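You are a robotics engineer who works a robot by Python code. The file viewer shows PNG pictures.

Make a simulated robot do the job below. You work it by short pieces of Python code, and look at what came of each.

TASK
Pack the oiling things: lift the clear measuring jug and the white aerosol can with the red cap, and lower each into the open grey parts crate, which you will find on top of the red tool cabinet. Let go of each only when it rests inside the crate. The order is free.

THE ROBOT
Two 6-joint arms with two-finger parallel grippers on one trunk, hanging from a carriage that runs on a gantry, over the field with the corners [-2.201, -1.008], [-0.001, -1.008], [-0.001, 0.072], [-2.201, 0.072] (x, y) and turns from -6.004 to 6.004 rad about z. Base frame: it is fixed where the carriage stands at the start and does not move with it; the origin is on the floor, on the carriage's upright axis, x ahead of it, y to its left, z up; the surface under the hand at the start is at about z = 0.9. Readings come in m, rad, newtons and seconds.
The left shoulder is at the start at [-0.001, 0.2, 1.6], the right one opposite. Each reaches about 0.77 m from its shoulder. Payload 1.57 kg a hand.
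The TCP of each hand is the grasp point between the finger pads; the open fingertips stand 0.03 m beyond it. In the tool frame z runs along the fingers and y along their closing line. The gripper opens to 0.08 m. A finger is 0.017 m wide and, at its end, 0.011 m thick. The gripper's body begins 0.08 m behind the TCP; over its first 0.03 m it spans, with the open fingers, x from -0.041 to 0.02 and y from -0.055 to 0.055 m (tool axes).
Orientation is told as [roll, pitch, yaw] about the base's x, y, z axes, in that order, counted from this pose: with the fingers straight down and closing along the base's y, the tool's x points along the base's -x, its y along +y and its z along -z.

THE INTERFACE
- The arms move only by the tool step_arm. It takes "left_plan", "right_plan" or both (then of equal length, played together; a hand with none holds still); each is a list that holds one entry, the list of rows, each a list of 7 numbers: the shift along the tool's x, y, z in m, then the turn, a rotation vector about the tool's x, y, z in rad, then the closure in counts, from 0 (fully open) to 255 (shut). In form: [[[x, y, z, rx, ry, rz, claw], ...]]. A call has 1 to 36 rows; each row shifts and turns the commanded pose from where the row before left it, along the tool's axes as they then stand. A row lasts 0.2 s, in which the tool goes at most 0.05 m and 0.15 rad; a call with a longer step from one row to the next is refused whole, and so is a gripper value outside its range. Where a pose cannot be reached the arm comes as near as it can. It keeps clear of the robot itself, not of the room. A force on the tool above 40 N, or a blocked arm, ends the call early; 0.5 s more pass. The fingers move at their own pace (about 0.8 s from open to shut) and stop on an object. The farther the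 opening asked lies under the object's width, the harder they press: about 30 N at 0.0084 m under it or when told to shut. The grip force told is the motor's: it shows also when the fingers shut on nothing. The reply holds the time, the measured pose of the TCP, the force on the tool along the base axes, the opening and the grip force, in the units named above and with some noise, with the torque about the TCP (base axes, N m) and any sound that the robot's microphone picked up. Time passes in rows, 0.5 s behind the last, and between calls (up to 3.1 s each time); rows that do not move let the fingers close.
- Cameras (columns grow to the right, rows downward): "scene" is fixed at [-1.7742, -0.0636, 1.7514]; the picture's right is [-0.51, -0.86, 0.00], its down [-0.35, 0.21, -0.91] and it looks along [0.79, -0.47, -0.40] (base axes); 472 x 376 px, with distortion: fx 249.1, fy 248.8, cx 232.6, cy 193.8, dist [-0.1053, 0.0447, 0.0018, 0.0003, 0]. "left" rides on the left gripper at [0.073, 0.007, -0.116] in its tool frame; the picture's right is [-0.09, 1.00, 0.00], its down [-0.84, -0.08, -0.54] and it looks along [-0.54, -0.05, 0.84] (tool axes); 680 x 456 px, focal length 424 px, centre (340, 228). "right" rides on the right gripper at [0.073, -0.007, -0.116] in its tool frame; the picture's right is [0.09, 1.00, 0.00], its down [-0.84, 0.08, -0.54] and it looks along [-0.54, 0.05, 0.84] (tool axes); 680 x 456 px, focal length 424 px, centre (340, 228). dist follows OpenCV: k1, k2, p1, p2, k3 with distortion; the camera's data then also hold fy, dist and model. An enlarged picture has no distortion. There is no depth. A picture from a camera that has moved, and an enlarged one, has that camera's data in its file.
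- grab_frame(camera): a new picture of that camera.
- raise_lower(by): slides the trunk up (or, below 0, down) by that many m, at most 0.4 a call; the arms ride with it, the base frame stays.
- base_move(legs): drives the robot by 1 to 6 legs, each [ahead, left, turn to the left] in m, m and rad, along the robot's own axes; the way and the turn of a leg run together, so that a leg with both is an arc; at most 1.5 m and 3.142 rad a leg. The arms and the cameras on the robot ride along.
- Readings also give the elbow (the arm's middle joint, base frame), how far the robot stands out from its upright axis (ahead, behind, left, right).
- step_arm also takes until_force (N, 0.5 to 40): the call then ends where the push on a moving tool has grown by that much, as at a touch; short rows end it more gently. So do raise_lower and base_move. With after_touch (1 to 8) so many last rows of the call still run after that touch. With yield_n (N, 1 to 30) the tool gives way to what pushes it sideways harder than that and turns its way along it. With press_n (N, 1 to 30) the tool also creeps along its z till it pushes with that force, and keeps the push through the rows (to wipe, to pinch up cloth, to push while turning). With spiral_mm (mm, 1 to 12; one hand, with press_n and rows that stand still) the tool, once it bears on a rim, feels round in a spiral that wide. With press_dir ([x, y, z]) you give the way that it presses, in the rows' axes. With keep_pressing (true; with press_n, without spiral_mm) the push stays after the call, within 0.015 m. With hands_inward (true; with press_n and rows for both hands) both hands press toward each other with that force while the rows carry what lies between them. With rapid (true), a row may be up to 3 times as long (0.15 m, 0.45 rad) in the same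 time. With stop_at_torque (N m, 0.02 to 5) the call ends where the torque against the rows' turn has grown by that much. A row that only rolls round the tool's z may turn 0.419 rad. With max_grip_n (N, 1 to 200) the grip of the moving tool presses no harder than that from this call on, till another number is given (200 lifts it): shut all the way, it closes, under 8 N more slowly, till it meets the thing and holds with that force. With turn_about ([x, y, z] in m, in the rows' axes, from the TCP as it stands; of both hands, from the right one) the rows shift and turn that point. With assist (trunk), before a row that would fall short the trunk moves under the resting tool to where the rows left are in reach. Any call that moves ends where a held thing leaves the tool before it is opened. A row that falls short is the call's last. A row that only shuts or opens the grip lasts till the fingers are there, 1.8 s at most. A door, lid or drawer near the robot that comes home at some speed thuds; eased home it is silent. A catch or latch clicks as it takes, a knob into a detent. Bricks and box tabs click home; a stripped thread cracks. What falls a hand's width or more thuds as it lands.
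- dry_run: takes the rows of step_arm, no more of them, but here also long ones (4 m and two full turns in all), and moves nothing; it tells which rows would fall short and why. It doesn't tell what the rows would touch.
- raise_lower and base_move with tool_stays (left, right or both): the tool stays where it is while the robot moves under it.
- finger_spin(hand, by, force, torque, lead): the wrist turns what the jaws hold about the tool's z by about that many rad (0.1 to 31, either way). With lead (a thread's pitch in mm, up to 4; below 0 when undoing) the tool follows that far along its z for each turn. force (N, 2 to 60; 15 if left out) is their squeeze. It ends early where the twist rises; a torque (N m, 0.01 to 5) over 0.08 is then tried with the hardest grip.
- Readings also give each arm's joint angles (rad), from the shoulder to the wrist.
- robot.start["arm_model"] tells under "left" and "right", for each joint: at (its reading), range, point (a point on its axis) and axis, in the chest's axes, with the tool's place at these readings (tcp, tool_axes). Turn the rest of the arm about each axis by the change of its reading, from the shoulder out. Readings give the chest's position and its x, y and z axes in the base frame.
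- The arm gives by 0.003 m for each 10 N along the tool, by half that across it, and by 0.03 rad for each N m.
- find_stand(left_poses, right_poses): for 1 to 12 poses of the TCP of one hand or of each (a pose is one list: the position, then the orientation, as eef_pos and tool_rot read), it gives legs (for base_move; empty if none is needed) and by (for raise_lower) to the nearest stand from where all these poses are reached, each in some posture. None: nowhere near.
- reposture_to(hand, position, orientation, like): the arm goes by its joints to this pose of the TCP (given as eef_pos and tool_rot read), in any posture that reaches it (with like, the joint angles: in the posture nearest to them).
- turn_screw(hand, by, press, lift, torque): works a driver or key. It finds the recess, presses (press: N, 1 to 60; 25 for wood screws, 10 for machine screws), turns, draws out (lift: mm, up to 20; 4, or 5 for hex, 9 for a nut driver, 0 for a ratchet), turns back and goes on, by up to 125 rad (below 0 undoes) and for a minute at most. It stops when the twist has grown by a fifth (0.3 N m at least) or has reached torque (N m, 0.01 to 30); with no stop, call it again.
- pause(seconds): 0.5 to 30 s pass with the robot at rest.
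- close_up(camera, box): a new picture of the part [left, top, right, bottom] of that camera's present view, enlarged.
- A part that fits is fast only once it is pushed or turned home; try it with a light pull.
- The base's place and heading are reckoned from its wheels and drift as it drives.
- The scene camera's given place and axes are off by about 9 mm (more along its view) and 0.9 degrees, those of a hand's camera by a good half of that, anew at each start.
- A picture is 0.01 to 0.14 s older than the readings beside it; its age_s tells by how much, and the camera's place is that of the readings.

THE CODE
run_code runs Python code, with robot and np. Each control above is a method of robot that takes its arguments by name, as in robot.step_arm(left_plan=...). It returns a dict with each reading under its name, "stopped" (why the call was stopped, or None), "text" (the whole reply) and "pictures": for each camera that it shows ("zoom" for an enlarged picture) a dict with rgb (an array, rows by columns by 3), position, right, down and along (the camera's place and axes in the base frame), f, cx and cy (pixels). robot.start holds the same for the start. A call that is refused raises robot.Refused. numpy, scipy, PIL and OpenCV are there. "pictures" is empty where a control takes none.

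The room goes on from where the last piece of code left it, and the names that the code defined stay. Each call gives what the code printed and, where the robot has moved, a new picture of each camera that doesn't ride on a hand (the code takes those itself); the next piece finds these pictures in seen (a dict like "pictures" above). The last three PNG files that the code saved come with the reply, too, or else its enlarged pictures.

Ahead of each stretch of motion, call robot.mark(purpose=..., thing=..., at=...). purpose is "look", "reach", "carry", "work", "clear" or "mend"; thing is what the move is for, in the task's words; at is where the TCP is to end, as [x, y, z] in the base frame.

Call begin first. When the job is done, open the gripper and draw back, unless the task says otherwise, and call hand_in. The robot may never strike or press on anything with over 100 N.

Request:
begin()

```text
The code runs in /workdir/runs/start0.
clock: 0.0
left_eef_pos: [0.3362, 0.0103, 0.9982]
left_tool_rot: [0.004, 0.003, -0.002]
left_wrist_force: [-0.3, 0.5, -0.2]
left_moment: [0.0, -0.02, 0.04]
left_grip_width: 0.08
left_grip_force: 0.0
left_joint angles: [-0.51, 0.77, 0.0, 0.068, 0.0, -0.841, 0.51]
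left_elbow: [0.2026, 0.0855, 1.4056]
right_eef_pos: [0.375, -0.3102, 1.0003]
right_tool_rot: [0.0, 0.001, 0.0]
right_wrist_force: [0.3, 0.0, -0.5]
right_moment: [-0.01, -0.02, 0.03]
right_grip_width: 0.0801
right_grip_force: 0.1
right_joint angles: [0.284, 0.726, 0.0, 0.187, 0.0, -0.913, -0.283]
right_elbow: [0.2145, -0.2645, 1.3948]
trunk travel left (down, up): [-0.6, 0.036]
robot x, y, heading: [0.0007, -0.0006, -0.001]
stands out: [0.423, 0.094, 0.285, 0.364]
chest position: [-0.0012, -0.0001, 1.6013]
chest axes: [[1.0, 0.0, 0.0], [0.0, 1.0, 0.0], [0.0, 0.0, 1.0]]
at 0 s; pictures: scene
```

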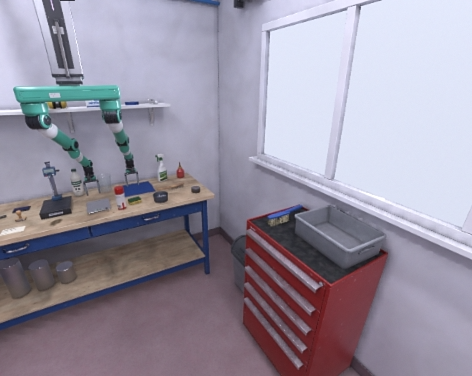

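```python
from PIL import Image
import json
print(robot.start.keys())
print(robot.start['text'])
print(robot.start['arm_model'])
def save(p,name,s=1):
    im=Image.fromarray(np.asarray(p['rgb']).astype(np.uint8))
    if s!=1: im=im.resize((int(im.width*s),int(im.height*s)),Image.LANCZOS)
    im.save(name)
def info(p): return {k:v for k,v in p.items() if k!='rgb'}
S0=robot.start['pictures']['scene']
print(info(S0))
z=robot.close_up(camera='scene',box=[20,130,220,260])
Z0=z['pictures']['zoom']; print(info(Z0), Z0['rgb'].shape)
save(Z0,'z0.png')
L0=robot.grab_frame(camera='left')['pictures']['left']; save(L0,'l0.png'); print(info(L0))
R0=robot.grab_frame(camera='right')['pictures']['right']; save(R0,'r0.png'); print(info(R0))
```

```text
dict_keys(['stopped', 'text', 'clock', 'left_eef_pos', 'left_tool_rot', 'left_wrist_force', 'left_moment', 'left_grip_width', 'left_grip_force', 'left_joint angles', 'left_elbow', 'right_eef_pos', 'right_tool_rot', 'right_wrist_force', 'right_moment', 'right_grip_width', 'right_grip_force', 'right_joint angles', 'right_elbow', 'trunk travel left (down, up)', 'robot x, y, heading', 'stands out', 'chest position', 'chest axes', 'pictures', 'arm_model'])
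clock: 0.0
left_eef_pos: [0.3362, 0.0103, 0.9982]
left_tool_rot: [0.004, 0.003, -0.002]
left_wrist_force: [-0.3, 0.5, -0.2]
left_moment: [0.0, -0.02, 0.04]
left_grip_width: 0.08
left_grip_force: 0.0
left_joint angles: [-0.51, 0.77, 0.0, 0.068, 0.0, -0.841, 0.51]
left_elbow: [0.2026, 0.0855, 1.4056]
right_eef_pos: [0.375, -0.3102, 1.0003]
right_tool_rot: [0.0, 0.001, 0.0]
right_wrist_force: [0.3, 0.0, -0.5]
right_moment: [-0.01, -0.02, 0.03]
right_grip_width: 0.0801
right_grip_force: 0.1
right_joint angles: [0.284, 0.726, 0.0, 0.187, 0.0, -0.913, -0.283]
right_elbow: [0.2145, -0.2645, 1.3948]
trunk travel left (down, up): [-0.6, 0.036]
robot x, y, heading: [0.0007, -0.0006, -0.001]
stands out: [0.423, 0.094, 0.285, 0.364]
chest position: [-0.0012, -0.0001, 1.6013]
chest axes: [[1.0, 0.0, 0.0], [0.0, 1.0, 0.0], [0.0, 0.0, 1.0]]
{'left': {'at': [-0.50999, 0.77039, 0.0, 0.06877, 0.0, -0.84125, 0.51016], 'range': [[-1.8675, 1.8675], [-1.15192, 2.16421], [0.0, 0.0], [0.03491, 2.56563], [-2.86234, 2.86234], [-0.95993, 2.00713], [-3.00197, 3.00197]], 'point': [[0.0, 0.1996, 0.0952], [0.0, 0.1996, 0.0], [0.0552, 0.1687, -0.0652], [0.205, 0.0849, -0.1941], [0.2344, 0.0684, -0.2692], [0.3382, 0.0104, -0.376], [0.3381, 0.0104, -0.446]], 'axis': [[0.0, 0.0, 1.0], [-0.4882, -0.8727, 0.0], [0.0, 0.0, 0.0], [-0.4882, -0.8727, 0.0], [-0.6494, 0.3633, 0.6681], [-0.4883, -0.8727, 0.0], [0.0017, -0.001, 1.0]], 'slides': [False, False, False, False, False, False, False], 'tcp': [0.3378, 0.0106, -0.601], 'tool_axes': [[-1.0, 0.0, 0.0017], [0.0, 1.0, 0.001], [-0.0017, 0.001, -1.0]]}, 'right': {'at': [0.28362, 0.72588, 0.0, 0.18727, -0.00017, -0.91228, -0.28362], 'range': [[-1.8675, 1.8675], [-1.15192, 2.16421], [0.0, 0.0], [0.03491, 2.56563], [-2.86234, 2.86234], [-0.95993, 2.00713], [-3.00197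, 3.00197]], 'point': [[0.0, -0.1996, 0.0952], [0.0, -0.1996, 0.0], [0.0579, -0.2165, -0.0679], [0.217, -0.2628, -0.2043], [0.2546, -0.2738, -0.2768], [0.3761, -0.3092, -0.3745], [0.3761, -0.3092, -0.4445]], 'axis': [[0.0, 0.0, -1.0], [-0.2799, -0.96, 0.0], [0.0, 0.0, 0.0], [-0.2799, -0.96, 0.0], [0.7599, -0.2215, -0.6112], [-0.2798, -0.9601, 0.0001], [0.0009, -0.0003, -1.0]], 'slides': [False, False, False, False, False, False, False], 'tcp': [0.3763, -0.3093, -0.5995], 'tool_axes': [[-1.0, 0.0, -0.0009], [0.0, 1.0, -0.0003], [0.0009, -0.0003, -1.0]]}}
{'position': array([-1.7742, -0.0636,  1.7514]), 'right': array([-0.5101, -0.8601,  0.    ]), 'down': array([-0.3481,  0.2065, -0.9144]), 'along': array([ 0.7865, -0.4665, -0.4048]), 'f': 249.1, 'cx': 232.6, 'cy': 193.8, 'fy': 248.8, 'dist': array([-0.1053,  0.0447,  0.0018,  0.0003,  0.    ]), 'model': 'radial', 'age_s': 0.103}
{'position': array([-1.7742, -0.0636,  1.7514]), 'right': array([-0.5101, -0.8601,  0.    ]), 'down': array([-0.3481,  0.2065, -0.9144]), 'along': array([ 0.7865, -0.4665, -0.4048]), 'f': 550.5, 'cx': 499.8, 'cy': 186.3, 'age_s': 0.103} (376, 472, 3)
{'position': array([0.2645, 0.0164, 1.1151]), 'right': array([9.100e-02, 9.959e-01, 6.000e-04]), 'down': array([ 0.8379, -0.0769,  0.5404]), 'along': array([ 0.5382, -0.0487, -0.8414]), 'f': 424.1, 'cx': 340.0, 'cy': 228.0, 'age_s': 0.109}
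{'position': array([ 0.3021, -0.3161,  1.1173]), 'right': array([-0.0895,  0.9959,  0.0012]), 'down': array([0.8366, 0.0745, 0.5427]), 'along': array([ 0.5404,  0.0496, -0.8399]), 'f': 424.1, 'cx': 340.0, 'cy': 228.0, 'age_s': 0.115}
at 0 s; pictures: z0.png, l0.png, r0.png
```

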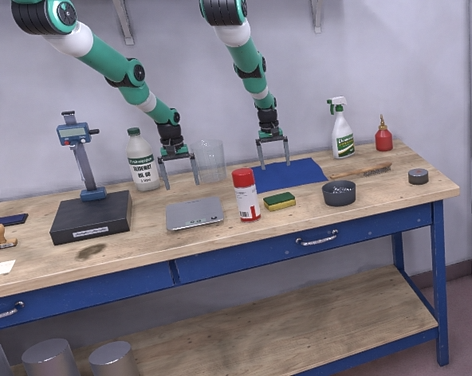

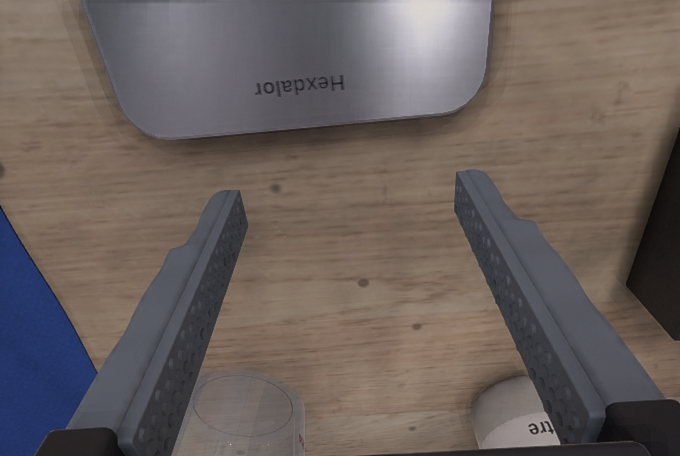

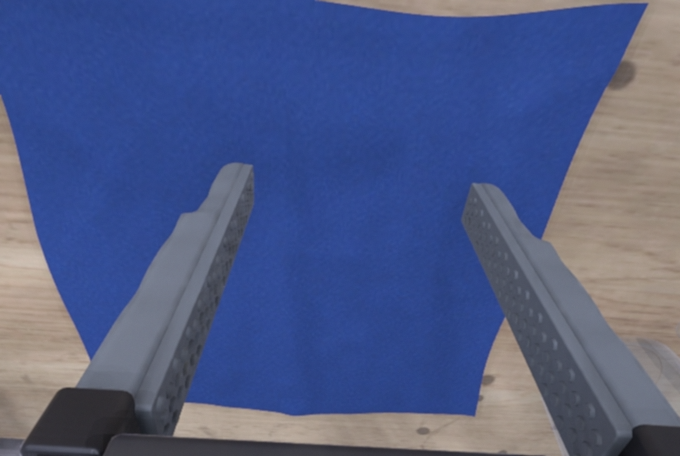

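```python
Z1=robot.close_up(camera='scene',box=[75,160,145,216])['pictures']['zoom']; save(Z1,'z1.png',2); print(info(Z1))
Z2=robot.close_up(camera='scene',box=[240,180,400,300])['pictures']['zoom']; save(Z2,'z2.png',2); print(info(Z2))
Z3=robot.close_up(camera='scene',box=[285,195,395,280])['pictures']['zoom']; save(Z3,'z3.png',2); print(info(Z3))
```

```text
{'position': array([-1.7742, -0.0636,  1.7514]), 'right': array([-0.5101, -0.8601,  0.    ]), 'down': array([-0.3481,  0.2065, -0.9144]), 'along': array([ 0.7865, -0.4665, -0.4048]), 'f': 1559.2, 'cx': 1027.3, 'cy': 227.3, 'age_s': 0.103}
{'position': array([-1.7742, -0.0636,  1.7514]), 'right': array([-0.5101, -0.8601,  0.    ]), 'down': array([-0.3481,  0.2065, -0.9144]), 'along': array([ 0.7865, -0.4665, -0.4048]), 'f': 696.9, 'cx': -20.8, 'cy': 52.5, 'age_s': 0.103}
{'position': array([-1.7742, -0.0636,  1.7514]), 'right': array([-0.5101, -0.8601,  0.    ]), 'down': array([-0.3481,  0.2065, -0.9144]), 'along': array([ 0.7865, -0.4665, -0.4048]), 'f': 1001.6, 'cx': -211.8, 'cy': 4.7, 'age_s': 0.103}
at 0 s; pictures: z1.png, z2.png, z3.png
```

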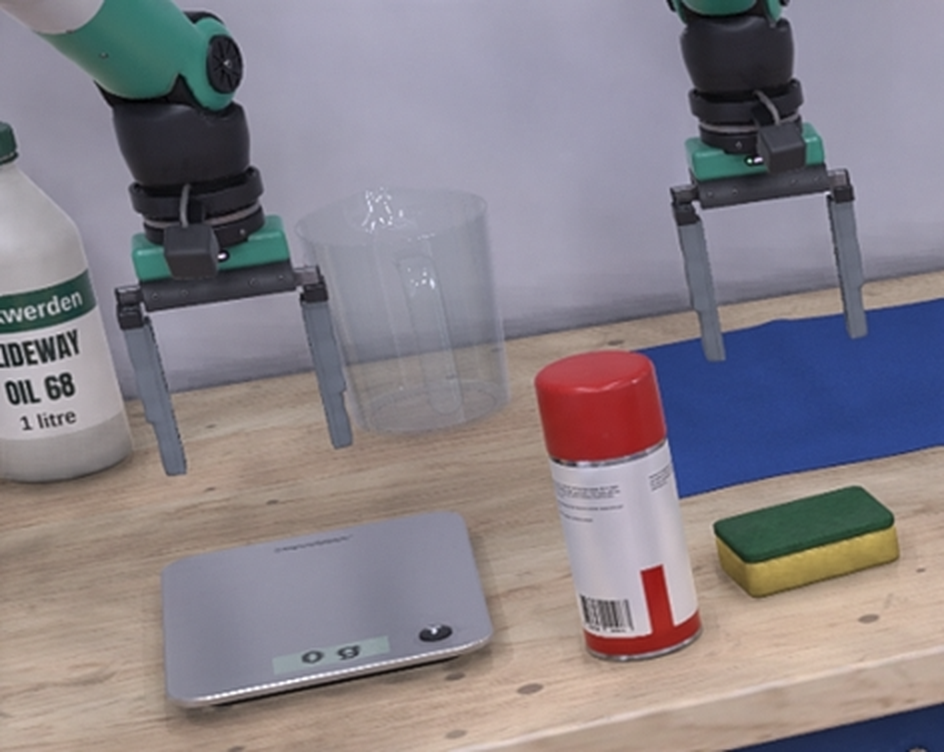

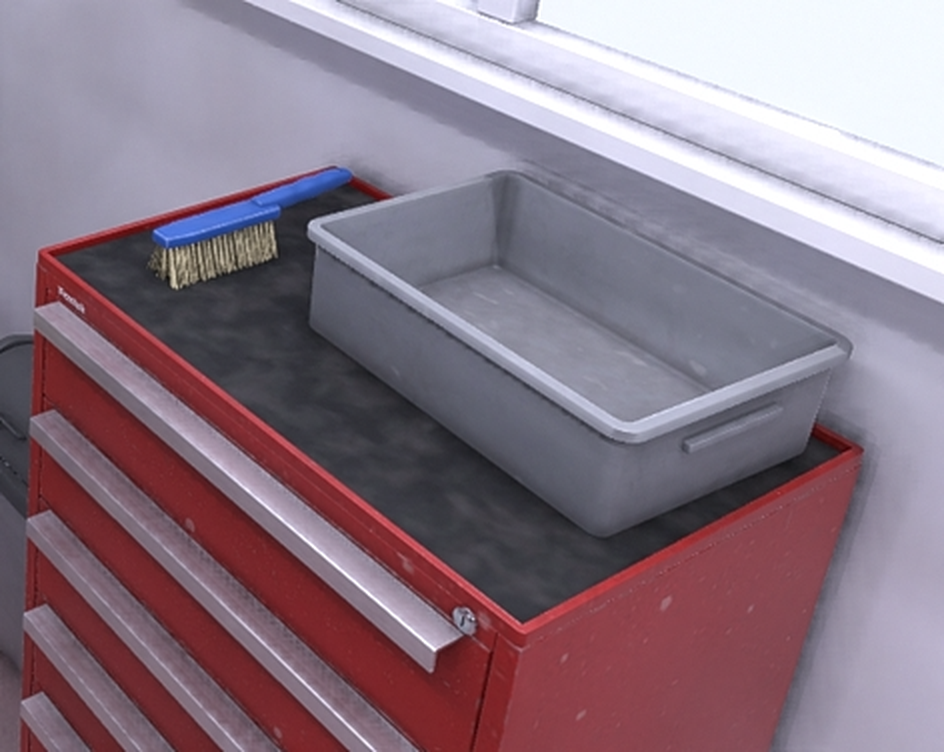

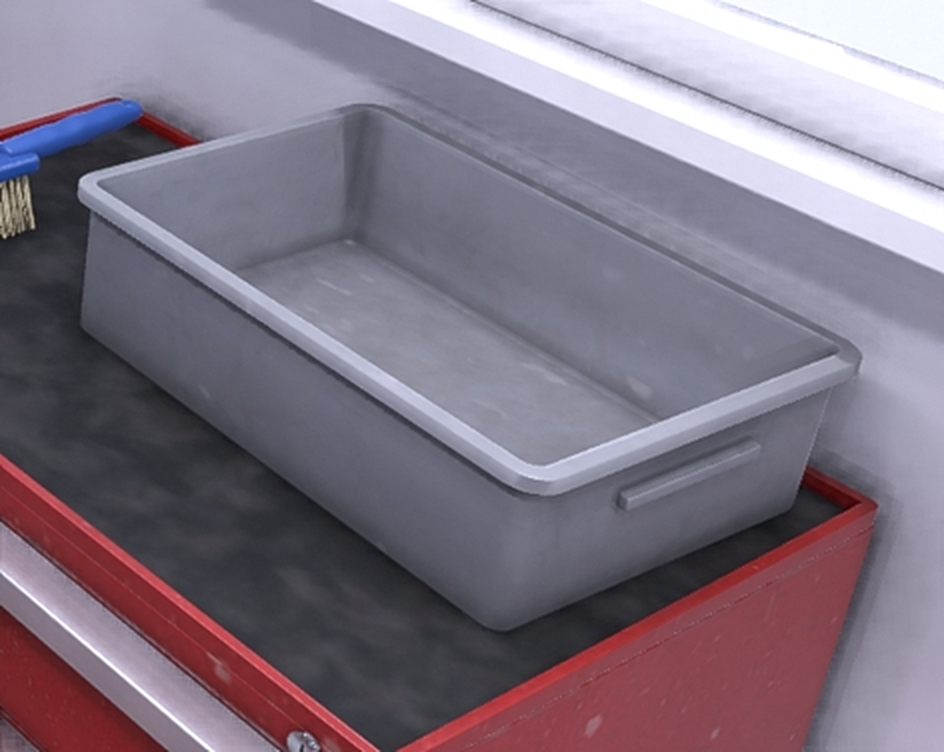

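```python
def ray(p,u,v,s=1):
    u=(u+0.5)/s-0.5; v=(v+0.5)/s-0.5
    if 'dist' in p:
        import cv2
        K=np.array([[p['f'],0,p['cx']],[0,p['fy'],p['cy']],[0,0,1]])
        x,y=cv2.undistortPoints(np.array([[[u,v]]],float),K,np.array(p['dist']))[0,0]
    else:
        x=(u-p['cx'])/p['f']; y=(v-p['cy'])/p['f']
    d=np.array(p['along'])+x*np.array(p['right'])+y*np.array(p['down'])
    return np.array(p['position']),d/np.linalg.norm(d)
def hit(p,u,v,z,s=1):
    o,d=ray(p,u,v,s); return o+d*(z-o[2])/d[2]
def proj(p,P,s=1):
    q=np.array(P)-p['position']; zz=q@p['along']
    return np.array([(q@p['right']/zz*p['f']+p['cx']+0.5)*s-0.5,(q@p['down']/zz*p['f']+p['cy']+0.5)*s-0.5])
np.set_printoptions(precision=4,suppress=True)
for P,uv in [((0.3362,0.0103+0.0455,0.9682),(176,473)),((0.3362,0.0103-0.0455,0.9682),(343,446)),((0.375,-0.3102+0.0455,0.9703),(716,359)),((0.375,-0.3102-0.0455,0.9703),(857,336))]:
    print(proj(Z1,P,2),uv)
print('can base',hit(Z1,645,635,0.9,2), 'front',hit(Z1,648,660,0.9,2))
print('jug base',hit(Z1,432,403,0.9,2))
print('jug base L',hit(L0,243,405,0.9))
print('scale corners', hit(Z1,165,563,0.915,2),hit(Z1,460,512,0.915,2), hit(L0,135,135,0.915),hit(L0,483,110,0.915))
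print('oil', hit(Z1,60,450,0.9,2), hit(L0,530,420,0.9))
for z in (0.8,0.85,0.9,0.95,1.0):
    print(z,[hit(Z2,*uv,z,2)[:2] for uv in [(40,250),(522,632),(862,450),(332,167)]])
```

```text
[141.0301 465.1376] (176, 473)
[306.7085 435.0781] (343, 446)
[684.2102 343.1148] (716, 359)
[825.2736 317.9862] (857, 336)
can base [ 0.0811 -0.1858  0.9   ] front [ 0.0459 -0.1823  0.9   ]
jug base [ 0.5379 -0.1123  0.9   ]
jug base L [ 0.5673 -0.0914  0.9   ]
scale corners [0.3025 0.0551 0.915 ] [ 0.2917 -0.1088  0.915 ] [ 0.3292 -0.0906  0.915 ] [0.3323 0.0787 0.915 ]
oil [0.5763 0.1125 0.9   ] [0.6101 0.1472 0.9   ]
0.8 [array([-0.4017, -1.0065]), array([-1.2049, -0.997 ]), array([-1.2162, -1.5307]), array([-0.4179, -1.5332])]
0.85 [array([-0.4738, -0.957 ]), array([-1.2348, -0.9479]), array([-1.2456, -1.4536]), array([-0.4892, -1.456 ])]
0.9 [array([-0.546 , -0.9074]), array([-1.2647, -0.8989]), array([-1.2749, -1.3765]), array([-0.5605, -1.3788])]
0.95 [array([-0.6181, -0.8578]), array([-1.2946, -0.8498]), array([-1.3042, -1.2994]), array([-0.6317, -1.3015])]
1.0 [array([-0.6902, -0.8083]), array([-1.3246, -0.8007]), array([-1.3335, -1.2223]), array([-0.703 , -1.2243])]
at 0 s; pictures: none, as the robot has not moved
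```

```python
import cv2
def avg_zoom(cam,box,n=4):
    ps=[robot.close_up(camera=cam,box=box)['pictures']['zoom'] for _ in range(n)]
    p=dict(ps[0]); p['rgb']=np.mean([q['rgb'].astype(float) for q in ps],0); return p
def enh(p,name,s=2,lo=1,hi=99):
    a=np.asarray(p['rgb']).astype(float); l,h=np.percentile(a,[lo,hi]); a=np.clip((a-l)/(h-l)*255,0,255)
    save({'rgb':a},name,s)
Z4=avg_zoom('scene',[92,168,122,196]); enh(Z4,'z4.png',2,8,98); print(info(Z4))
Z5=avg_zoom('left',[150,340,350,456]); enh(Z5,'z5.png',1.5); print(info(Z5))
Z6=avg_zoom('right',[560,300,680,456]); enh(Z6,'z6.png',1.5); print(info(Z6))
```

```text
{'position': array([-1.7742, -0.0636,  1.7514]), 'right': array([-0.5101, -0.8601,  0.    ]), 'down': array([-0.3481,  0.2065, -0.9144]), 'along': array([ 0.7865, -0.4665, -0.4048]), 'f': 3240.5, 'cx': 1915.0, 'cy': 348.7, 'age_s': 0.103}
{'position': array([0.2645, 0.0164, 1.1151]), 'right': array([0.091 , 0.9959, 0.0006]), 'down': array([ 0.8379, -0.0769,  0.5404]), 'along': array([ 0.5382, -0.0487, -0.8414]), 'f': 1442.1, 'cx': 646.0, 'cy': -319.2, 'age_s': 0.109}
{'position': array([ 0.3021, -0.3161,  1.1173]), 'right': array([-0.0895,  0.9959,  0.0012]), 'down': array([0.8366, 0.0745, 0.5427]), 'along': array([ 0.5404,  0.0496, -0.8399]), 'f': 1239.8, 'cx': -313.8, 'cy': -210.5, 'age_s': 0.115}
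at 0 s; pictures: z4.png, z5.png, z6.png
```

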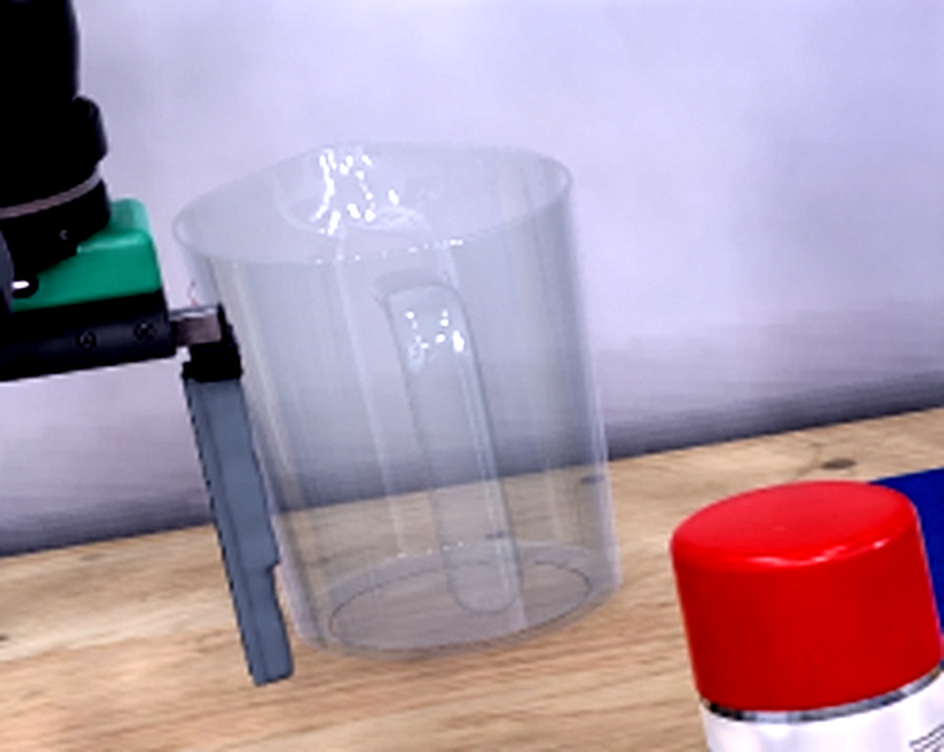

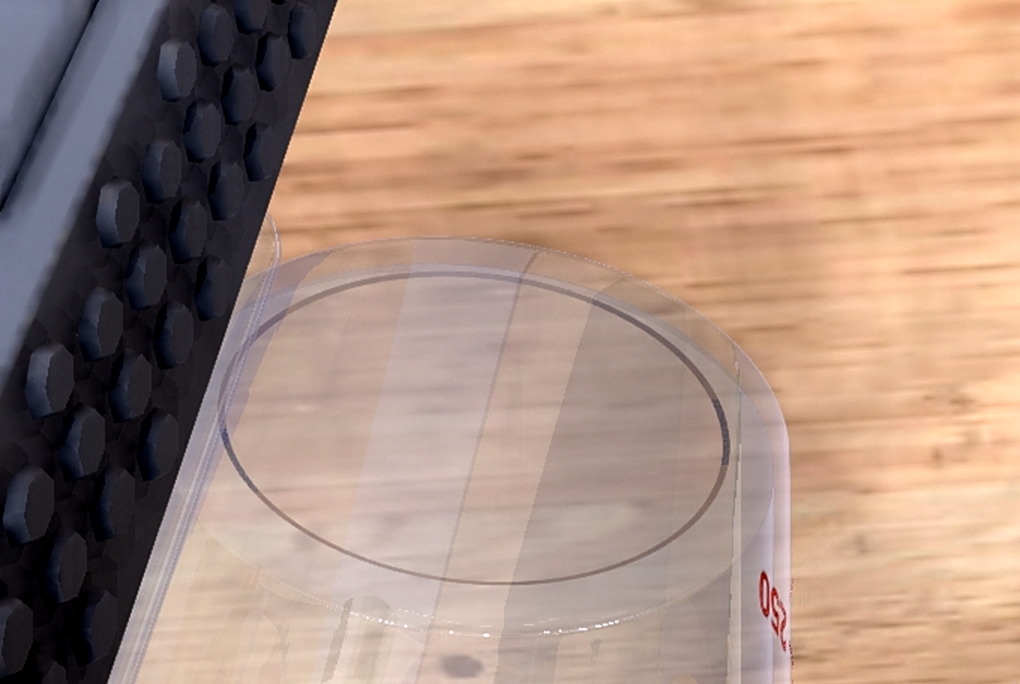

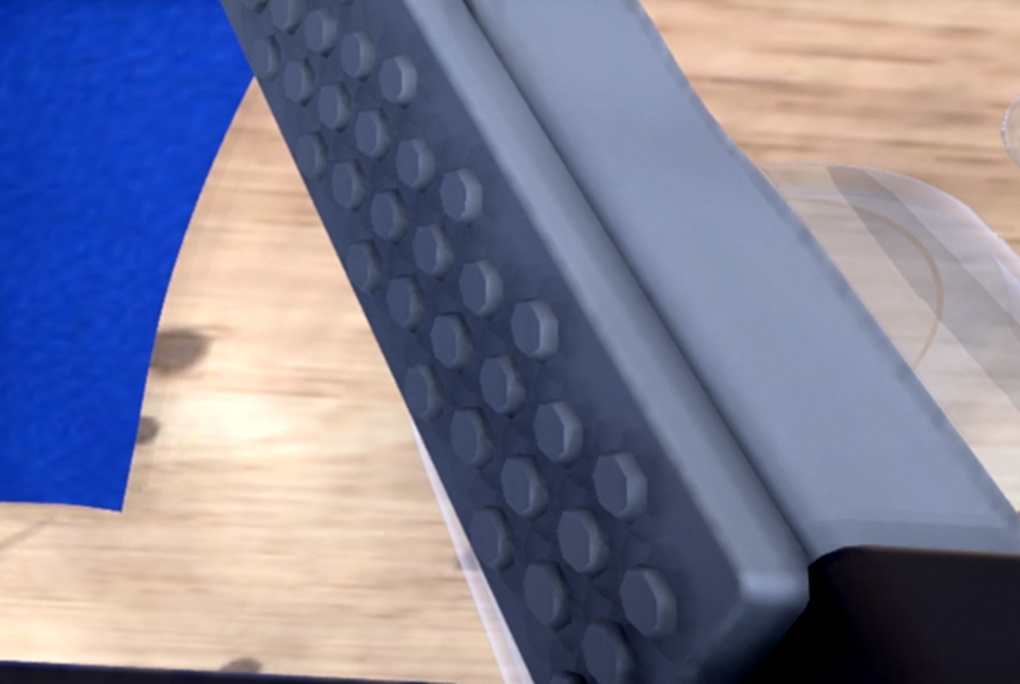

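```python
from scipy.spatial.transform import Rotation as Rot
from scipy.optimize import least_squares
tips=[((0.3362,0.0103+0.0455,0.9682),(176,473)),((0.3362,0.0103-0.0455,0.9682),(343,446)),((0.375,-0.3102+0.0455,0.9703),(716,359)),((0.375,-0.3102-0.0455,0.9703),(857,336))]
def corr(p,x):
    q=dict(p); R=Rot.from_rotvec(x[:3]).as_matrix()
    for k in('right','down','along'): q[k]=R@np.array(p[k])
    q['position']=np.array(p['position'])+x[3:6]; return q
def res(x):
    q=corr(Z1,x); r=[(proj(q,P,2)-uv)/2.0 for P,uv in tips]
    return np.r_[np.concatenate(r),x[:3]/0.009,x[3:]/0.006]
XS=least_squares(res,np.zeros(6)).x; print(XS,res(XS))
c=lambda p:corr(p,XS)
def tri(*rays):
    A=np.zeros((3,3));b=np.zeros(3)
    for o,d in rays:
        M=np.eye(3)-np.outer(d,d);A+=M;b+=M@o
    P=np.linalg.solve(A,b); return P,[round(float(np.linalg.norm(np.cross(P-o,d))),4) for o,d in rays]
ring=[(220,410),(245,335),(330,286),(450,272),(600,302),(700,375),(727,450),(690,525),(600,570),(500,583),(380,565),(265,498)]
def circ(P):
    P=np.array(P)[:,:2];A=np.c_[2*P,np.ones(len(P))];s=np.linalg.lstsq(A,(P**2).sum(1),rcond=None)[0];r=np.sqrt(s[2]+s[0]**2+s[1]**2);return s[:2],r,np.std(np.linalg.norm(P-s[:2],axis=1))
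for z in(0.89,0.9,0.91):
    print(z,circ([hit(Z5,*uv,z,1.5) for uv in ring]), circ([hit(c(Z4),*uv,z,2) for uv in [(330,622),(360,590),(460,560),(560,560),(592,585),(560,615),(460,643),(370,645)]]), [hit(Z6,*uv,z,1.5)[:2] for uv in[(800,198),(900,230),(941,305),(918,365)]])
print('handle bottom',tri(ray(c(Z4),487,605,2),ray(Z5,255,215,1.5),ray(Z6,1030,120,1.5)))
print('scale',tri(ray(c(Z1),168,563,2),ray(L0,478,108)),tri(ray(c(Z1),460,513,2),ray(L0,140,133)))
print('can',hit(c(Z1),645,635,0.9,2),hit(c(Z1),648,660,0.9,2))
for z in (1.03,1.04,1.05,1.06,1.07):
    print(z,'can top',hit(c(Z1),594,373,z,2),'jug rim',circ([hit(c(Z4),*uv,z,2) for uv in [(175,230),(210,197),(480,147),(550,157),(571,180),(540,215),(440,245),(320,262),(220,258)]]))
```

```text
[-0.0107 -0.0046  0.0114 -0.0009  0.0018  0.001 ] [ 0.429   0.585  -0.8443  0.0298  0.3702 -0.2134  0.0246 -0.4774 -1.1934
 -0.5086  1.2619 -0.1562  0.2947  0.1727]
0.89 (array([ 0.5847, -0.0971]), np.float64(0.04296155245589758), np.float64(0.0003292993062304081)) (array([ 0.5902, -0.0948]), np.float64(0.04096726574276989), np.float64(0.0002453911076904508)) [array([ 0.5363, -0.0686]), array([ 0.5428, -0.0468]), array([ 0.5618, -0.0292]), array([ 0.5788, -0.0249])]
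0.9 (array([ 0.5705, -0.092 ]), np.float64(0.041052998370789566), np.float64(0.0003146702832970697)) (array([ 0.5628, -0.0944]), np.float64(0.04049224778698381), np.float64(0.00024254578276497693)) [array([ 0.526 , -0.0795]), array([ 0.5322, -0.0587]), array([ 0.5503, -0.0419]), array([ 0.5667, -0.0377])]
0.91 (array([ 0.5562, -0.087 ]), np.float64(0.039144444285669), np.float64(0.0003000412603636533)) (array([ 0.5354, -0.094 ]), np.float64(0.04001722983120018), np.float64(0.00023970045783967137)) [array([ 0.5157, -0.0904]), array([ 0.5216, -0.0705]), array([ 0.5389, -0.0545]), array([ 0.5545, -0.0505])]
handle bottom (array([ 0.4733, -0.0952,  0.9329]), [0.0056, 0.0033, 0.0031])
scale (array([0.3311, 0.074 , 0.9138]), [0.0024, 0.0024]) (array([ 0.3304, -0.0917,  0.9103]), [0.0014, 0.0014])
can [ 0.1092 -0.1734  0.9   ] [ 0.0731 -0.1703  0.9   ]
1.03 can top [ 0.2214 -0.1797  1.03  ] jug rim (array([ 0.605 , -0.0951]), np.float64(0.06015755862095021), np.float64(0.000803988629669684))
1.04 can top [ 0.1937 -0.1781  1.04  ] jug rim (array([ 0.5721, -0.0946]), np.float64(0.059324854463775105), np.float64(0.0007928597758798352))
1.05 can top [ 0.1661 -0.1765  1.05  ] jug rim (array([ 0.5391, -0.0942]), np.float64(0.05849215030659496), np.float64(0.0007817309220900122))
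1.06 can top [ 0.1385 -0.1748  1.06  ] jug rim (array([ 0.5062, -0.0937]), np.float64(0.05765944614942079), np.float64(0.0007706020683000174))
1.07 can top [ 0.1108 -0.1732  1.07  ] jug rim (array([ 0.4732, -0.0932]), np.float64(0.05682674199224317), np.float64(0.0007594732145102043))
at 0 s; pictures: none, as the robot has not moved
```

```python
Z7=robot.close_up(camera='scene',box=[220,200,400,376])['pictures']['zoom']; save(Z7,'z7.png',2); print(info(Z7))
Z8=robot.close_up(camera='scene',box=[0,60,200,230])['pictures']['zoom']; save(Z8,'z8.png',2); print(info(Z8))
Z9=avg_zoom('scene',[104,182,136,212]); save(Z9,'z9.png',2); print(info(Z9))
def hitx(p,u,v,x,s=1,ax=0):
    o,d=ray(p,u,v,s); return o+d*(x-o[ax])/d[ax]
for x in (0.47,0.48,0.49,0.51):
    print(x,[hitx(c(Z4),*uv,x,2) for uv in [(415,280),(400,340),(468,330),(447,570),(518,565),(490,612)]])
```

```text
{'position': array([-1.7742, -0.0636,  1.7514]), 'right': array([-0.5101, -0.8601,  0.    ]), 'down': array([-0.3481,  0.2065, -0.9144]), 'along': array([ 0.7865, -0.4665, -0.4048]), 'f': 501.1, 'cx': 70.5, 'cy': -12.5, 'age_s': 0.103}
{'position': array([-1.7742, -0.0636,  1.7514]), 'right': array([-0.5101, -0.8601,  0.    ]), 'down': array([-0.3481,  0.2065, -0.9144]), 'along': array([ 0.7865, -0.4665, -0.4048]), 'f': 515.7, 'cx': 526.9, 'cy': 297.4, 'age_s': 0.103}
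{'position': array([-1.7742, -0.0636,  1.7514]), 'right': array([-0.5101, -0.8601,  0.    ]), 'down': array([-0.3481,  0.2065, -0.9144]), 'along': array([ 0.7865, -0.4665, -0.4048]), 'f': 3036.9, 'cx': 1639.1, 'cy': 149.4, 'age_s': 0.103}
0.47 [array([ 0.47  , -0.0992,  1.044 ]), array([ 0.47  , -0.0914,  1.0249]), array([ 0.47  , -0.1112,  1.0248]), array([ 0.47  , -0.0907,  0.9452]), array([ 0.47  , -0.1113,  0.9429]), array([ 0.47  , -0.1004,  0.9284])]
0.48 [array([ 0.48  , -0.0994,  1.0408]), array([ 0.48  , -0.0915,  1.0217]), array([ 0.48  , -0.1114,  1.0216]), array([ 0.48  , -0.0908,  0.9416]), array([ 0.48  , -0.1115,  0.9393]), array([ 0.48  , -0.1005,  0.9247])]
0.49 [array([ 0.49  , -0.0995,  1.0377]), array([ 0.49  , -0.0917,  1.0184]), array([ 0.49  , -0.1116,  1.0183]), array([ 0.49  , -0.0909,  0.938 ]), array([ 0.49  , -0.1117,  0.9357]), array([ 0.49  , -0.1007,  0.9211])]
0.51 [array([ 0.51  , -0.0999,  1.0314]), array([ 0.51  , -0.0919,  1.0119]), array([ 0.51  , -0.112 ,  1.0119]), array([ 0.51  , -0.0912,  0.9308]), array([ 0.51  , -0.1121,  0.9285]), array([ 0.51  , -0.101 ,  0.9137])]
at 0 s; pictures: z7.png, z8.png, z9.png
```

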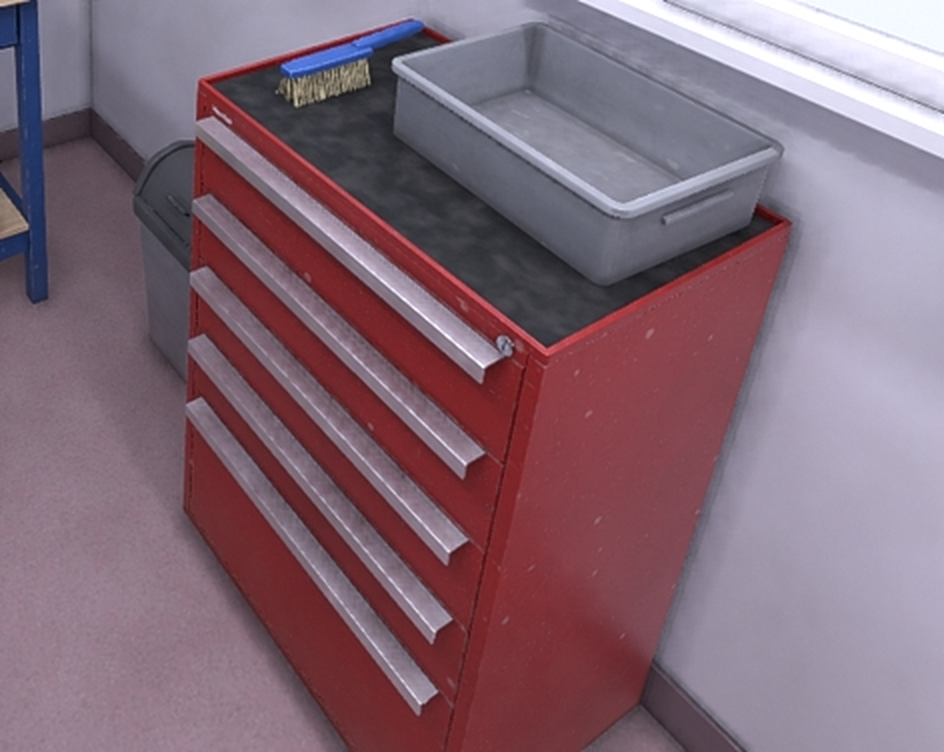

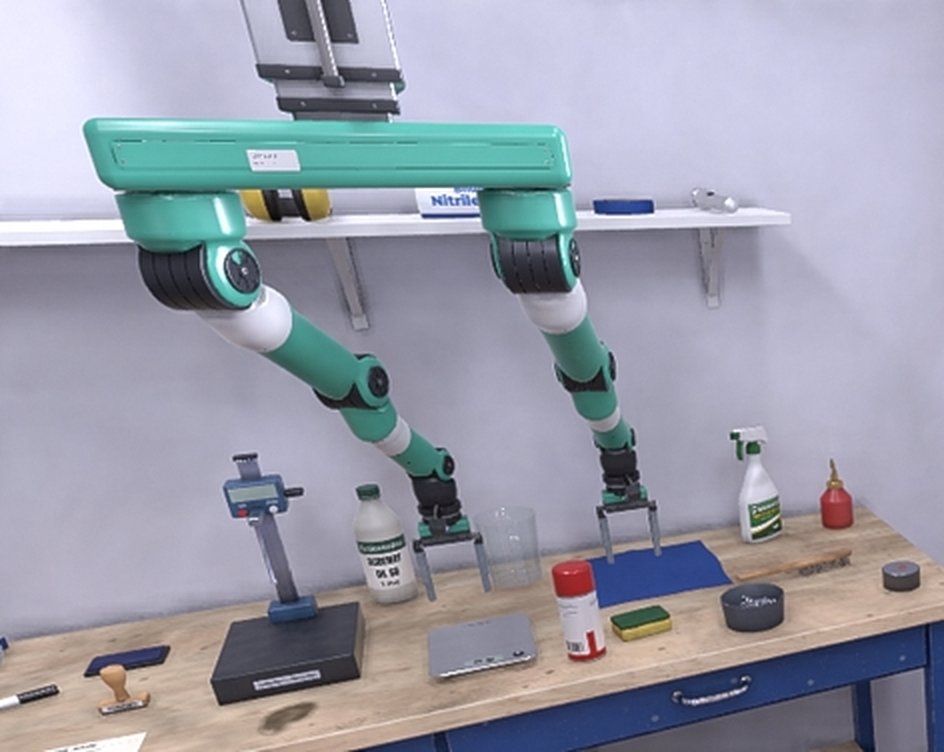

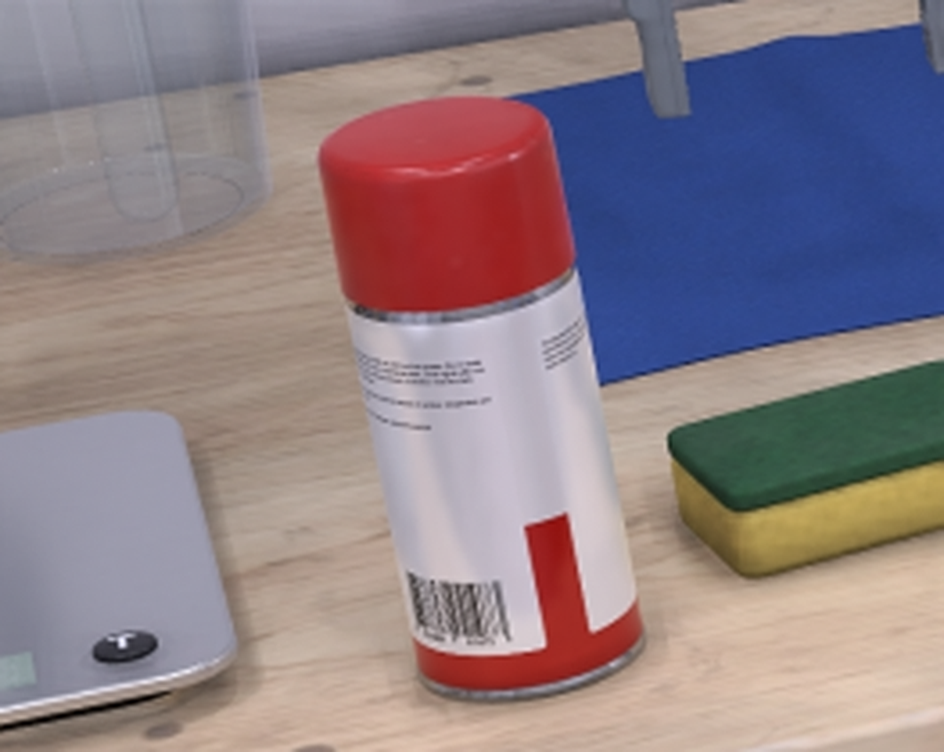

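```python
print('floor corners',hit(c(Z7),184,512,0,2),hit(c(Z7),641,703,0,2))
def vert(p,uvb,uvt,zb,s=2):
    B=hit(p,*uvb,zb,s); return tri((B,np.array([0,0,1.])),ray(p,*uvt,s))
print(vert(c(Z7),(184,512),(199,80),0),vert(c(Z7),(641,703),(791,222),0))
for z in (0.88,0.9,0.92):
    print(z,[hit(c(Z2),*uv,z,2)[:2] for uv in [(38,250),(522,634),(863,450),(332,167)]])
for zb in (0.88,0.9):
    print('crate bottom',[hit(c(Z3),*uv,zb,2) for uv in [(80,328),(497,636),(797,510),(350,242)]])
    for h in (0.1,0.12):
        print(' rim',h,[hit(c(Z3),*uv,zb+h,2)[:2] for uv in [(72,178),(545,490),(872,355),(365,98)]])
print('can base',circ([hit(c(Z9),*uv,0.9,2) for uv in [(421,680),(450,696),(510,700),(580,688),(630,664),(646,642)]]))
for z in (1.06,1.07,1.08):
    print(z,circ([hit(c(Z9),*uv,z,2) for uv in [(321,152),(350,122),(420,100),(490,97),(545,115),(520,148),(440,168),(360,172)]]))
for z in (1.02,1.03):
    print(z,circ([hit(c(Z9),*uv,z,2) for uv in [(345,296),(380,311),(440,314),(510,299),(560,278),(575,262)]]))
print('gauge',hit(c(Z8),217,702,0.9,2),hit(c(Z8),360,679,0.9,2),vert(c(Z8),(293,607),(244,457),0.96))
print('oil',vert(c(Z8),(395,592),(368,488),0.9))
print('spray',vert(c(Z8),(762,535),(750,428),0.9))
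print('shelf',hitx(c(Z8),712,305,0.70,2),hitx(c(Z8),790,215,0.55,2), 'wall',hit(c(Z8),600,545,0.9,2))
```

```text
floor corners [-0.6158 -0.8426  0.    ] [-1.2904 -1.3084  0.    ]
(array([-0.616 , -0.8429,  0.9708]), [0.0004, 0.0004]) (array([-1.2877, -1.3073,  0.9647]), [0.0029, 0.0029])
0.88 [array([-0.4792, -0.9343]), array([-1.2337, -0.9308]), array([-1.2343, -1.438 ]), array([-0.4823, -1.4363])]
0.9 [array([-0.5089, -0.9143]), array([-1.2461, -0.9108]), array([-1.2467, -1.4065]), array([-0.5119, -1.4048])]
0.92 [array([-0.5386, -0.8943]), array([-1.2585, -0.8909]), array([-1.2591, -1.3749]), array([-0.5415, -1.3733])]
crate bottom [array([-0.7852, -1.1094,  0.88  ]), array([-1.1906, -1.0873,  0.88  ]), array([-1.2099, -1.3835,  0.88  ]), array([-0.7971, -1.412 ,  0.88  ])]
 rim 0.1 [array([-0.7252, -1.1424]), array([-1.1842, -1.113 ]), array([-1.1985, -1.4503]), array([-0.7397, -1.4755])]
 rim 0.12 [array([-0.7524, -1.1145]), array([-1.1995, -1.0858]), array([-1.2134, -1.4143]), array([-0.7665, -1.4389])]
crate bottom [array([-0.8079, -1.0853,  0.9   ]), array([-1.204 , -1.0638,  0.9   ]), array([-1.2229, -1.3532,  0.9   ]), array([-0.8195, -1.3811,  0.9   ])]
 rim 0.1 [array([-0.7524, -1.1145]), array([-1.1995, -1.0858]), array([-1.2134, -1.4143]), array([-0.7665, -1.4389])]
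 rim 0.12 [array([-0.7796, -1.0865]), array([-1.2148, -1.0586]), array([-1.2283, -1.3784]), array([-0.7933, -1.4023])]
can base (array([ 0.1062, -0.1738]), np.float64(0.032603099063393294), np.float64(0.00040885272490270267))
1.06 (array([ 0.1431, -0.1758]), np.float64(0.03160769763303437), np.float64(0.0006681417083610355))
1.07 (array([ 0.1154, -0.1742]), np.float64(0.0311512266993794), np.float64(0.0006584925629860061))
1.08 (array([ 0.0877, -0.1725]), np.float64(0.0306947557657242), np.float64(0.0006488434176111161))
1.02 (array([ 0.129 , -0.1746]), np.float64(0.03275117707030441), np.float64(0.00048076417173449225))
1.03 (array([ 0.103 , -0.1731]), np.float64(0.032304023048387885), np.float64(0.0004742002661832024))
gauge [0.2219 0.3859 0.9   ] [0.2014 0.1832 0.9   ] (array([0.4552, 0.2849, 1.2487]), [0.0015, 0.0015])
oil (array([0.6138, 0.1325, 1.125 ]), [0.0007, 0.0007])
spray (array([ 0.5896, -0.6253,  1.1613]), [0.0, 0.0])
shelf [ 0.7    -0.5974  1.4244] [ 0.55   -0.7509  1.6207] wall [ 0.7038 -0.2779  0.9   ]
at 0 s; pictures: none, as the robot has not moved
```

```python
zb=0.96
print('crate bottom',[hit(c(Z3),*uv,zb,2) for uv in [(80,328),(497,636),(797,510),(350,242)]])
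for h in (0.09,0.1,0.11):
    print(' rim',h,[hit(c(Z3),*uv,zb+h,2)[:2] for uv in [(72,178),(545,490),(872,355),(365,98)]])
print(vert(c(Z3),(80,328),(92,185),zb))
print('sill',hitx(c(Z2),700,190,-1.25,2,1),hitx(c(Z2),700,140,-1.25,2,1))
AM=robot.start['arm_model']
RD=np.diag([-1.,1,-1])
def Rrpy(r): return Rot.from_euler('xyz',r).as_matrix()@RD
def rpy(R): return Rot.from_matrix(R@RD.T).as_euler('xyz')
def fk(h,q):
    m=AM[h]; R=np.eye(3); t=np.zeros(3); pts=[]
    for i in range(7):
        a=np.array(m['axis'][i]); p=np.array(m['point'][i]); pts.append(R@p+t)
        if np.linalg.norm(a)<.5: continue
        Ri=Rot.from_rotvec(a/np.linalg.norm(a)*(q[i]-m['at'][i])).as_matrix()
        t=t+R@(p-Ri@p); R=R@Ri
    return R@np.array(m['tcp'])+t, R@np.array(m['tool_axes']).T, pts
def ik(h,P,R,q0):
    m=AM[h]; idx=[0,1,3,4,5,6]; lo=np.array(m['range'])[idx,0]; hi=np.array(m['range'])[idx,1]
    def f(x):
        q=np.zeros(7);q[idx]=x;p,Rq,_=fk(h,q); return np.r_[p-P,0.2*Rot.from_matrix(Rq@R.T).as_rotvec()]
    s=least_squares(f,np.clip(np.array(q0)[idx],lo+1e-3,hi-1e-3),bounds=(lo,hi)); q=np.zeros(7);q[idx]=s.x; return q,np.linalg.norm(s.fun)
qL=np.array(robot.start['left_joint angles']);qR=np.array(robot.start['right_joint angles'])
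for H in (1.6,1.5,1.45,1.4):
  for by in (0,-0.12):
    for tilt in (20,30,40):
        q,e=ik('left',np.array([0.48,-0.101-by,0.99-H]),Rrpy([0,-np.radians(tilt),0.1]),qL+[0,0,0,.5,0,0,0]); print(H,by,tilt,q.round(2),round(e,4))
print(Rrpy([0,-0.5,0]))
```

```text
crate bottom [array([-0.876 , -1.0133,  0.96  ]), array([-1.2442, -0.9933,  0.96  ]), array([-1.2617, -1.2623,  0.96  ]), array([-0.8868, -1.2882,  0.96  ])]
 rim 0.09 [array([-0.8204, -1.0445]), array([-1.2378, -1.0178]), array([-1.2507, -1.3244]), array([-0.8335, -1.3474])]
 rim 0.1 [array([-0.834 , -1.0305]), array([-1.2454, -1.0042]), array([-1.2582, -1.3065]), array([-0.847 , -1.3291])]
 rim 0.11 [array([-0.8476, -1.0165]), array([-1.2531, -0.9905]), array([-1.2657, -1.2885]), array([-0.8604, -1.3108])]
(array([-0.8746, -1.0119,  1.0779]), [0.002, 0.002])
sill [-1.1141 -1.25    1.1676] [-1.1029 -1.25    1.2147]
1.6 0 20 [-0.62  0.74  0.    0.25 -0.31 -0.57  0.92] 0.0892
1.6 0 30 [-0.66  0.71  0.    0.25 -0.55 -0.5   1.14] 0.0837
1.6 0 40 [-0.69  0.68  0.    0.25 -0.85 -0.45  1.42] 0.0831
1.6 -0.12 20 [-0.42  0.7   0.    0.25 -0.27 -0.56  0.71] 0.0489
1.6 -0.12 30 [-0.46  0.66  0.    0.25 -0.53 -0.45  0.97] 0.0414
1.6 -0.12 40 [-0.49  0.61  0.    0.25 -0.94 -0.38  1.37] 0.0401
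1.5 0 20 [-0.64  0.9   0.    0.25 -0.29 -0.8   0.89] 0.0374
1.5 0 30 [-0.69  0.86  0.    0.25 -0.51 -0.72  1.09] 0.0282
1.5 0 40 [-0.73  0.82  0.    0.25 -0.78 -0.66  1.34] 0.0244
1.5 -0.12 20 [-0.44  0.77  0.    0.47 -0.22 -0.96  0.64] 0.0023
1.5 -0.12 30 [-0.48  0.57  0.    0.81 -0.34 -0.96  0.72] 0.0
1.5 -0.12 40 [-0.53  0.47  0.    0.89 -0.53 -0.84  0.88] 0.0
1.45 0 20 [-0.65  0.99  0.    0.25 -0.28 -0.94  0.87] 0.0177
1.45 0 30 [-0.7   0.95  0.    0.25 -0.48 -0.86  1.05] 0.0066
1.45 0 40 [-0.75  0.9   0.    0.25 -0.74 -0.8   1.29] 0.0007
1.45 -0.12 20 [-0.44  1.07  0.    0.03 -0.25 -0.89  0.69] 0.0225
1.45 -0.12 30 [-0.47  0.52  0.    0.96 -0.34 -0.96  0.68] 0.0344
1.45 -0.12 40 [-0.52  0.4   0.    1.16 -0.46 -0.96  0.76] 0.0137
1.4 0 20 [-0.65  1.17  0.    0.04 -0.29 -0.96  0.88] 0.0044
1.4 0 30 [-0.71  1.14  0.    0.03 -0.5  -0.89  1.07] 0.0083
1.4 0 40 [-0.76  0.96  0.    0.33 -0.68 -0.96  1.19] 0.0184
1.4 -0.12 20 [-0.44  1.14  0.    0.03 -0.23 -0.96  0.66] 0.0419
1.4 -0.12 30 [-0.51  1.13  0.    0.03 -0.43 -0.96  0.86] 0.0555
1.4 -0.12 40 [-0.5   0.34  0.    1.36 -0.44 -0.96  0.68] 0.0398
[[-0.8776  0.      0.4794]
 [ 0.      1.      0.    ]
 [-0.4794  0.     -0.8776]]
at 0 s; pictures: none, as the robot has not moved
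```

```python
from scipy.spatial.transform import Slerp
from scipy.interpolate import CubicSpline
ST=robot.start
def pose(h,st=None):
    st=st or ST
    return np.array(st[h+'_eef_pos']),Rrpy(st[h+'_tool_rot'])
def Rt(tilt,yaw): return Rrpy([0,-np.radians(tilt),yaw])
def ease(n):
    t=np.arange(1,n+1)/n; return 0.5*(1-np.cos(np.pi*t))*0.7+0.3*t
def bez(pts,s):
    pts=[np.array(p,float) for p in pts]
    while len(pts)>1: pts=[a+(b-a)*s for a,b in zip(pts[:-1],pts[1:])]
    return pts[0]
def path(h,ctrl,R1,n,st=None):
    P0,R0=pose(h,st); sl=Slerp([0,1],Rot.from_matrix([R0,R1]))
    ss=np.linspace(0,1,200); C=np.array([bez([P0]+list(ctrl),s) for s in ss]); L=np.r_[0,np.cumsum(np.linalg.norm(np.diff(C,axis=0),axis=1))]
    out=[(P0,R0)]
    for e in ease(n):
        e=min(e,1.0); s=np.interp(e*L[-1],L,ss) if L[-1]>1e-6 else e
        out.append((bez([P0]+list(ctrl),s),sl(e).as_matrix()))
    return out
def rows(ps,claw):
    cl=np.broadcast_to(claw,len(ps)-1); r=[]
    for (Pa,Ra),(Pb,Rb),k in zip(ps[:-1],ps[1:],cl):
        r.append([float(x) for x in np.r_[Ra.T@(Pb-Pa),Rot.from_matrix(Ra.T@Rb).as_rotvec(),k]])
    a=np.array(r); assert np.linalg.norm(a[:,:3],axis=1).max()<=0.05 and np.linalg.norm(a[:,3:6],axis=1).max()<=0.15,(np.linalg.norm(a[:,:3],axis=1).max(),np.linalg.norm(a[:,3:6],axis=1).max())
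    return [r]
def chk(h,ps,H,q0,b=(0,0,0)):
    Rb=Rot.from_euler('z',b[2]).as_matrix(); q=np.array(q0)
    for P,R in ps:
        q,e=ik(h,Rb.T@(P-[b[0],b[1],H]),Rb.T@R,q); print(P.round(3),q.round(2),round(e,4))
RJ=Rt(40,0.10); RC=Rt(40,-0.2)
pr=path('right',[(0.39,-0.17,1.07),(0.415,-0.107,1.085)],RJ,10)
pl=path('left',[(0.30,0.12,1.10)],RC,10)
chk('right',pr,1.6,qR); chk('left',pl,1.6,qL)
print(robot.dry_run(left_plan=rows(pl,0),right_plan=rows(pr,0))['text'])
pr2=pr+[(pr[-1][0]+(np.array([0.478,-0.101,1.0])-pr[-1][0])*s,RJ) for s in (.25,.5,.75,1)]
print(robot.dry_run(right_plan=rows(pr2,0))['text'])
chk('right',pr2[-3:],1.6,qR);chk('right',pr2[-3:],1.56,qR)
```

```text
[ 0.375 -0.31   1.   ] [ 0.29  0.74  0.    0.16 -0.   -0.9  -0.29] 0.0
[ 0.376 -0.301  1.005] [ 0.27  0.79  0.    0.03  0.01 -0.81 -0.28] 0.0053
[ 0.378 -0.285  1.013] [ 0.24  0.79  0.    0.03  0.04 -0.8  -0.28] 0.0174
[ 0.381 -0.263  1.023] [ 0.19  0.8   0.    0.03  0.07 -0.78 -0.26] 0.0329
[ 0.384 -0.237  1.035] [ 0.13  0.8   0.    0.03  0.09 -0.74 -0.24] 0.0501
[ 0.389 -0.209  1.048] [ 0.06  0.8   0.    0.03  0.1  -0.69 -0.19] 0.0669
[ 0.394 -0.181  1.06 ] [-0.03  0.8   0.    0.03  0.06 -0.61 -0.09] 0.0812
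[ 0.4   -0.155  1.07 ] [-0.13  0.79  0.    0.03 -0.08 -0.51  0.13] 0.0912
[ 0.406 -0.133  1.078] [-0.26  0.76  0.    0.03 -0.5  -0.4   0.63] 0.0956
[ 0.411 -0.117  1.083] [-0.37  0.71  0.    0.03 -1.11 -0.37  1.32] 0.0948
[ 0.415 -0.107  1.085] [-0.42  0.68  0.    0.03 -1.43 -0.38  1.67] 0.0925
[0.336 0.01  0.998] [-0.51  0.77  0.    0.07 -0.   -0.84  0.51] 0.0
[0.334 0.015 1.003] [-0.51  0.78  0.    0.03 -0.02 -0.82  0.52] 0.0079
[0.332 0.024 1.011] [-0.51  0.78  0.    0.03 -0.05 -0.81  0.52] 0.0225
[0.328 0.036 1.022] [-0.51  0.78  0.    0.03 -0.1  -0.8   0.54] 0.0422
[0.323 0.05  1.035] [-0.51  0.78  0.    0.03 -0.17 -0.79  0.57] 0.0654
[0.318 0.065 1.049] [-0.52  0.77  0.    0.03 -0.27 -0.77  0.64] 0.0903
[0.313 0.08  1.063] [-0.57  0.75  0.    0.03 -0.46 -0.75  0.83] 0.1145
[0.308 0.094 1.076] [-0.71  0.66  0.    0.03 -0.9  -0.75  1.36] 0.1347
[0.305 0.106 1.087] [-0.83  0.42  0.    0.03 -1.75 -0.81  2.31] 0.145
[0.302 0.115 1.095] [-0.7   0.29  0.    0.03 -2.31 -0.9   2.77] 0.1472
[0.3  0.12 1.1 ] [-0.59  0.24  0.    0.03 -2.56 -0.95  2.91] 0.1474
left hand would fall short: row 1, 2, 3, 4, 5, 6, 7, 8, 9, 10 (row 1: joint 3 at its end (1 is at the shoulder); short by 0.007 m and 0.035 rad; another posture of the arm reaches the last pose; with assist the robot looks for a place from which the rows are in reach)
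right hand would fall short: row 1, 2, 3, 4, 5, 6, 7, 8, 9 (row 1: joint 3 at its end (1 is at the shoulder); short by 0.007 m and 0.017 rad; another posture of the arm reaches the last pose; with assist the robot looks for a place from which the rows are in reach)
right hand would fall short: row 1, 2, 3, 4, 5, 6, 7, 8, 9, 11, 12, 13, 14 (row 1: joint 3 at its end (1 is at the shoulder); short by 0.007 m and 0.017 rad; the last pose is in reach with the trunk moved by -0.1 m; with assist the robot looks for a place from which the rows are in reach)
[ 0.446 -0.104  1.042] [-0.26  0.21  0.    1.09 -0.18 -0.61  0.27] 0.0
[ 0.462 -0.103  1.021] [-0.25  0.33  0.    0.79 -0.23 -0.44  0.33] 0.0
[ 0.478 -0.101  1.   ] [-0.24  0.57  0.    0.25 -0.62 -0.16  0.72] 0.0069
[ 0.446 -0.104  1.042] [-0.26  0.16  0.    1.33 -0.14 -0.81  0.22] 0.0
[ 0.462 -0.103  1.021] [-0.25  0.24  0.    1.12 -0.16 -0.68  0.24] 0.0
[ 0.478 -0.101  1.   ] [-0.25  0.36  0.    0.85 -0.19 -0.52  0.28] 0.0
at 0 s; pictures: scene
```

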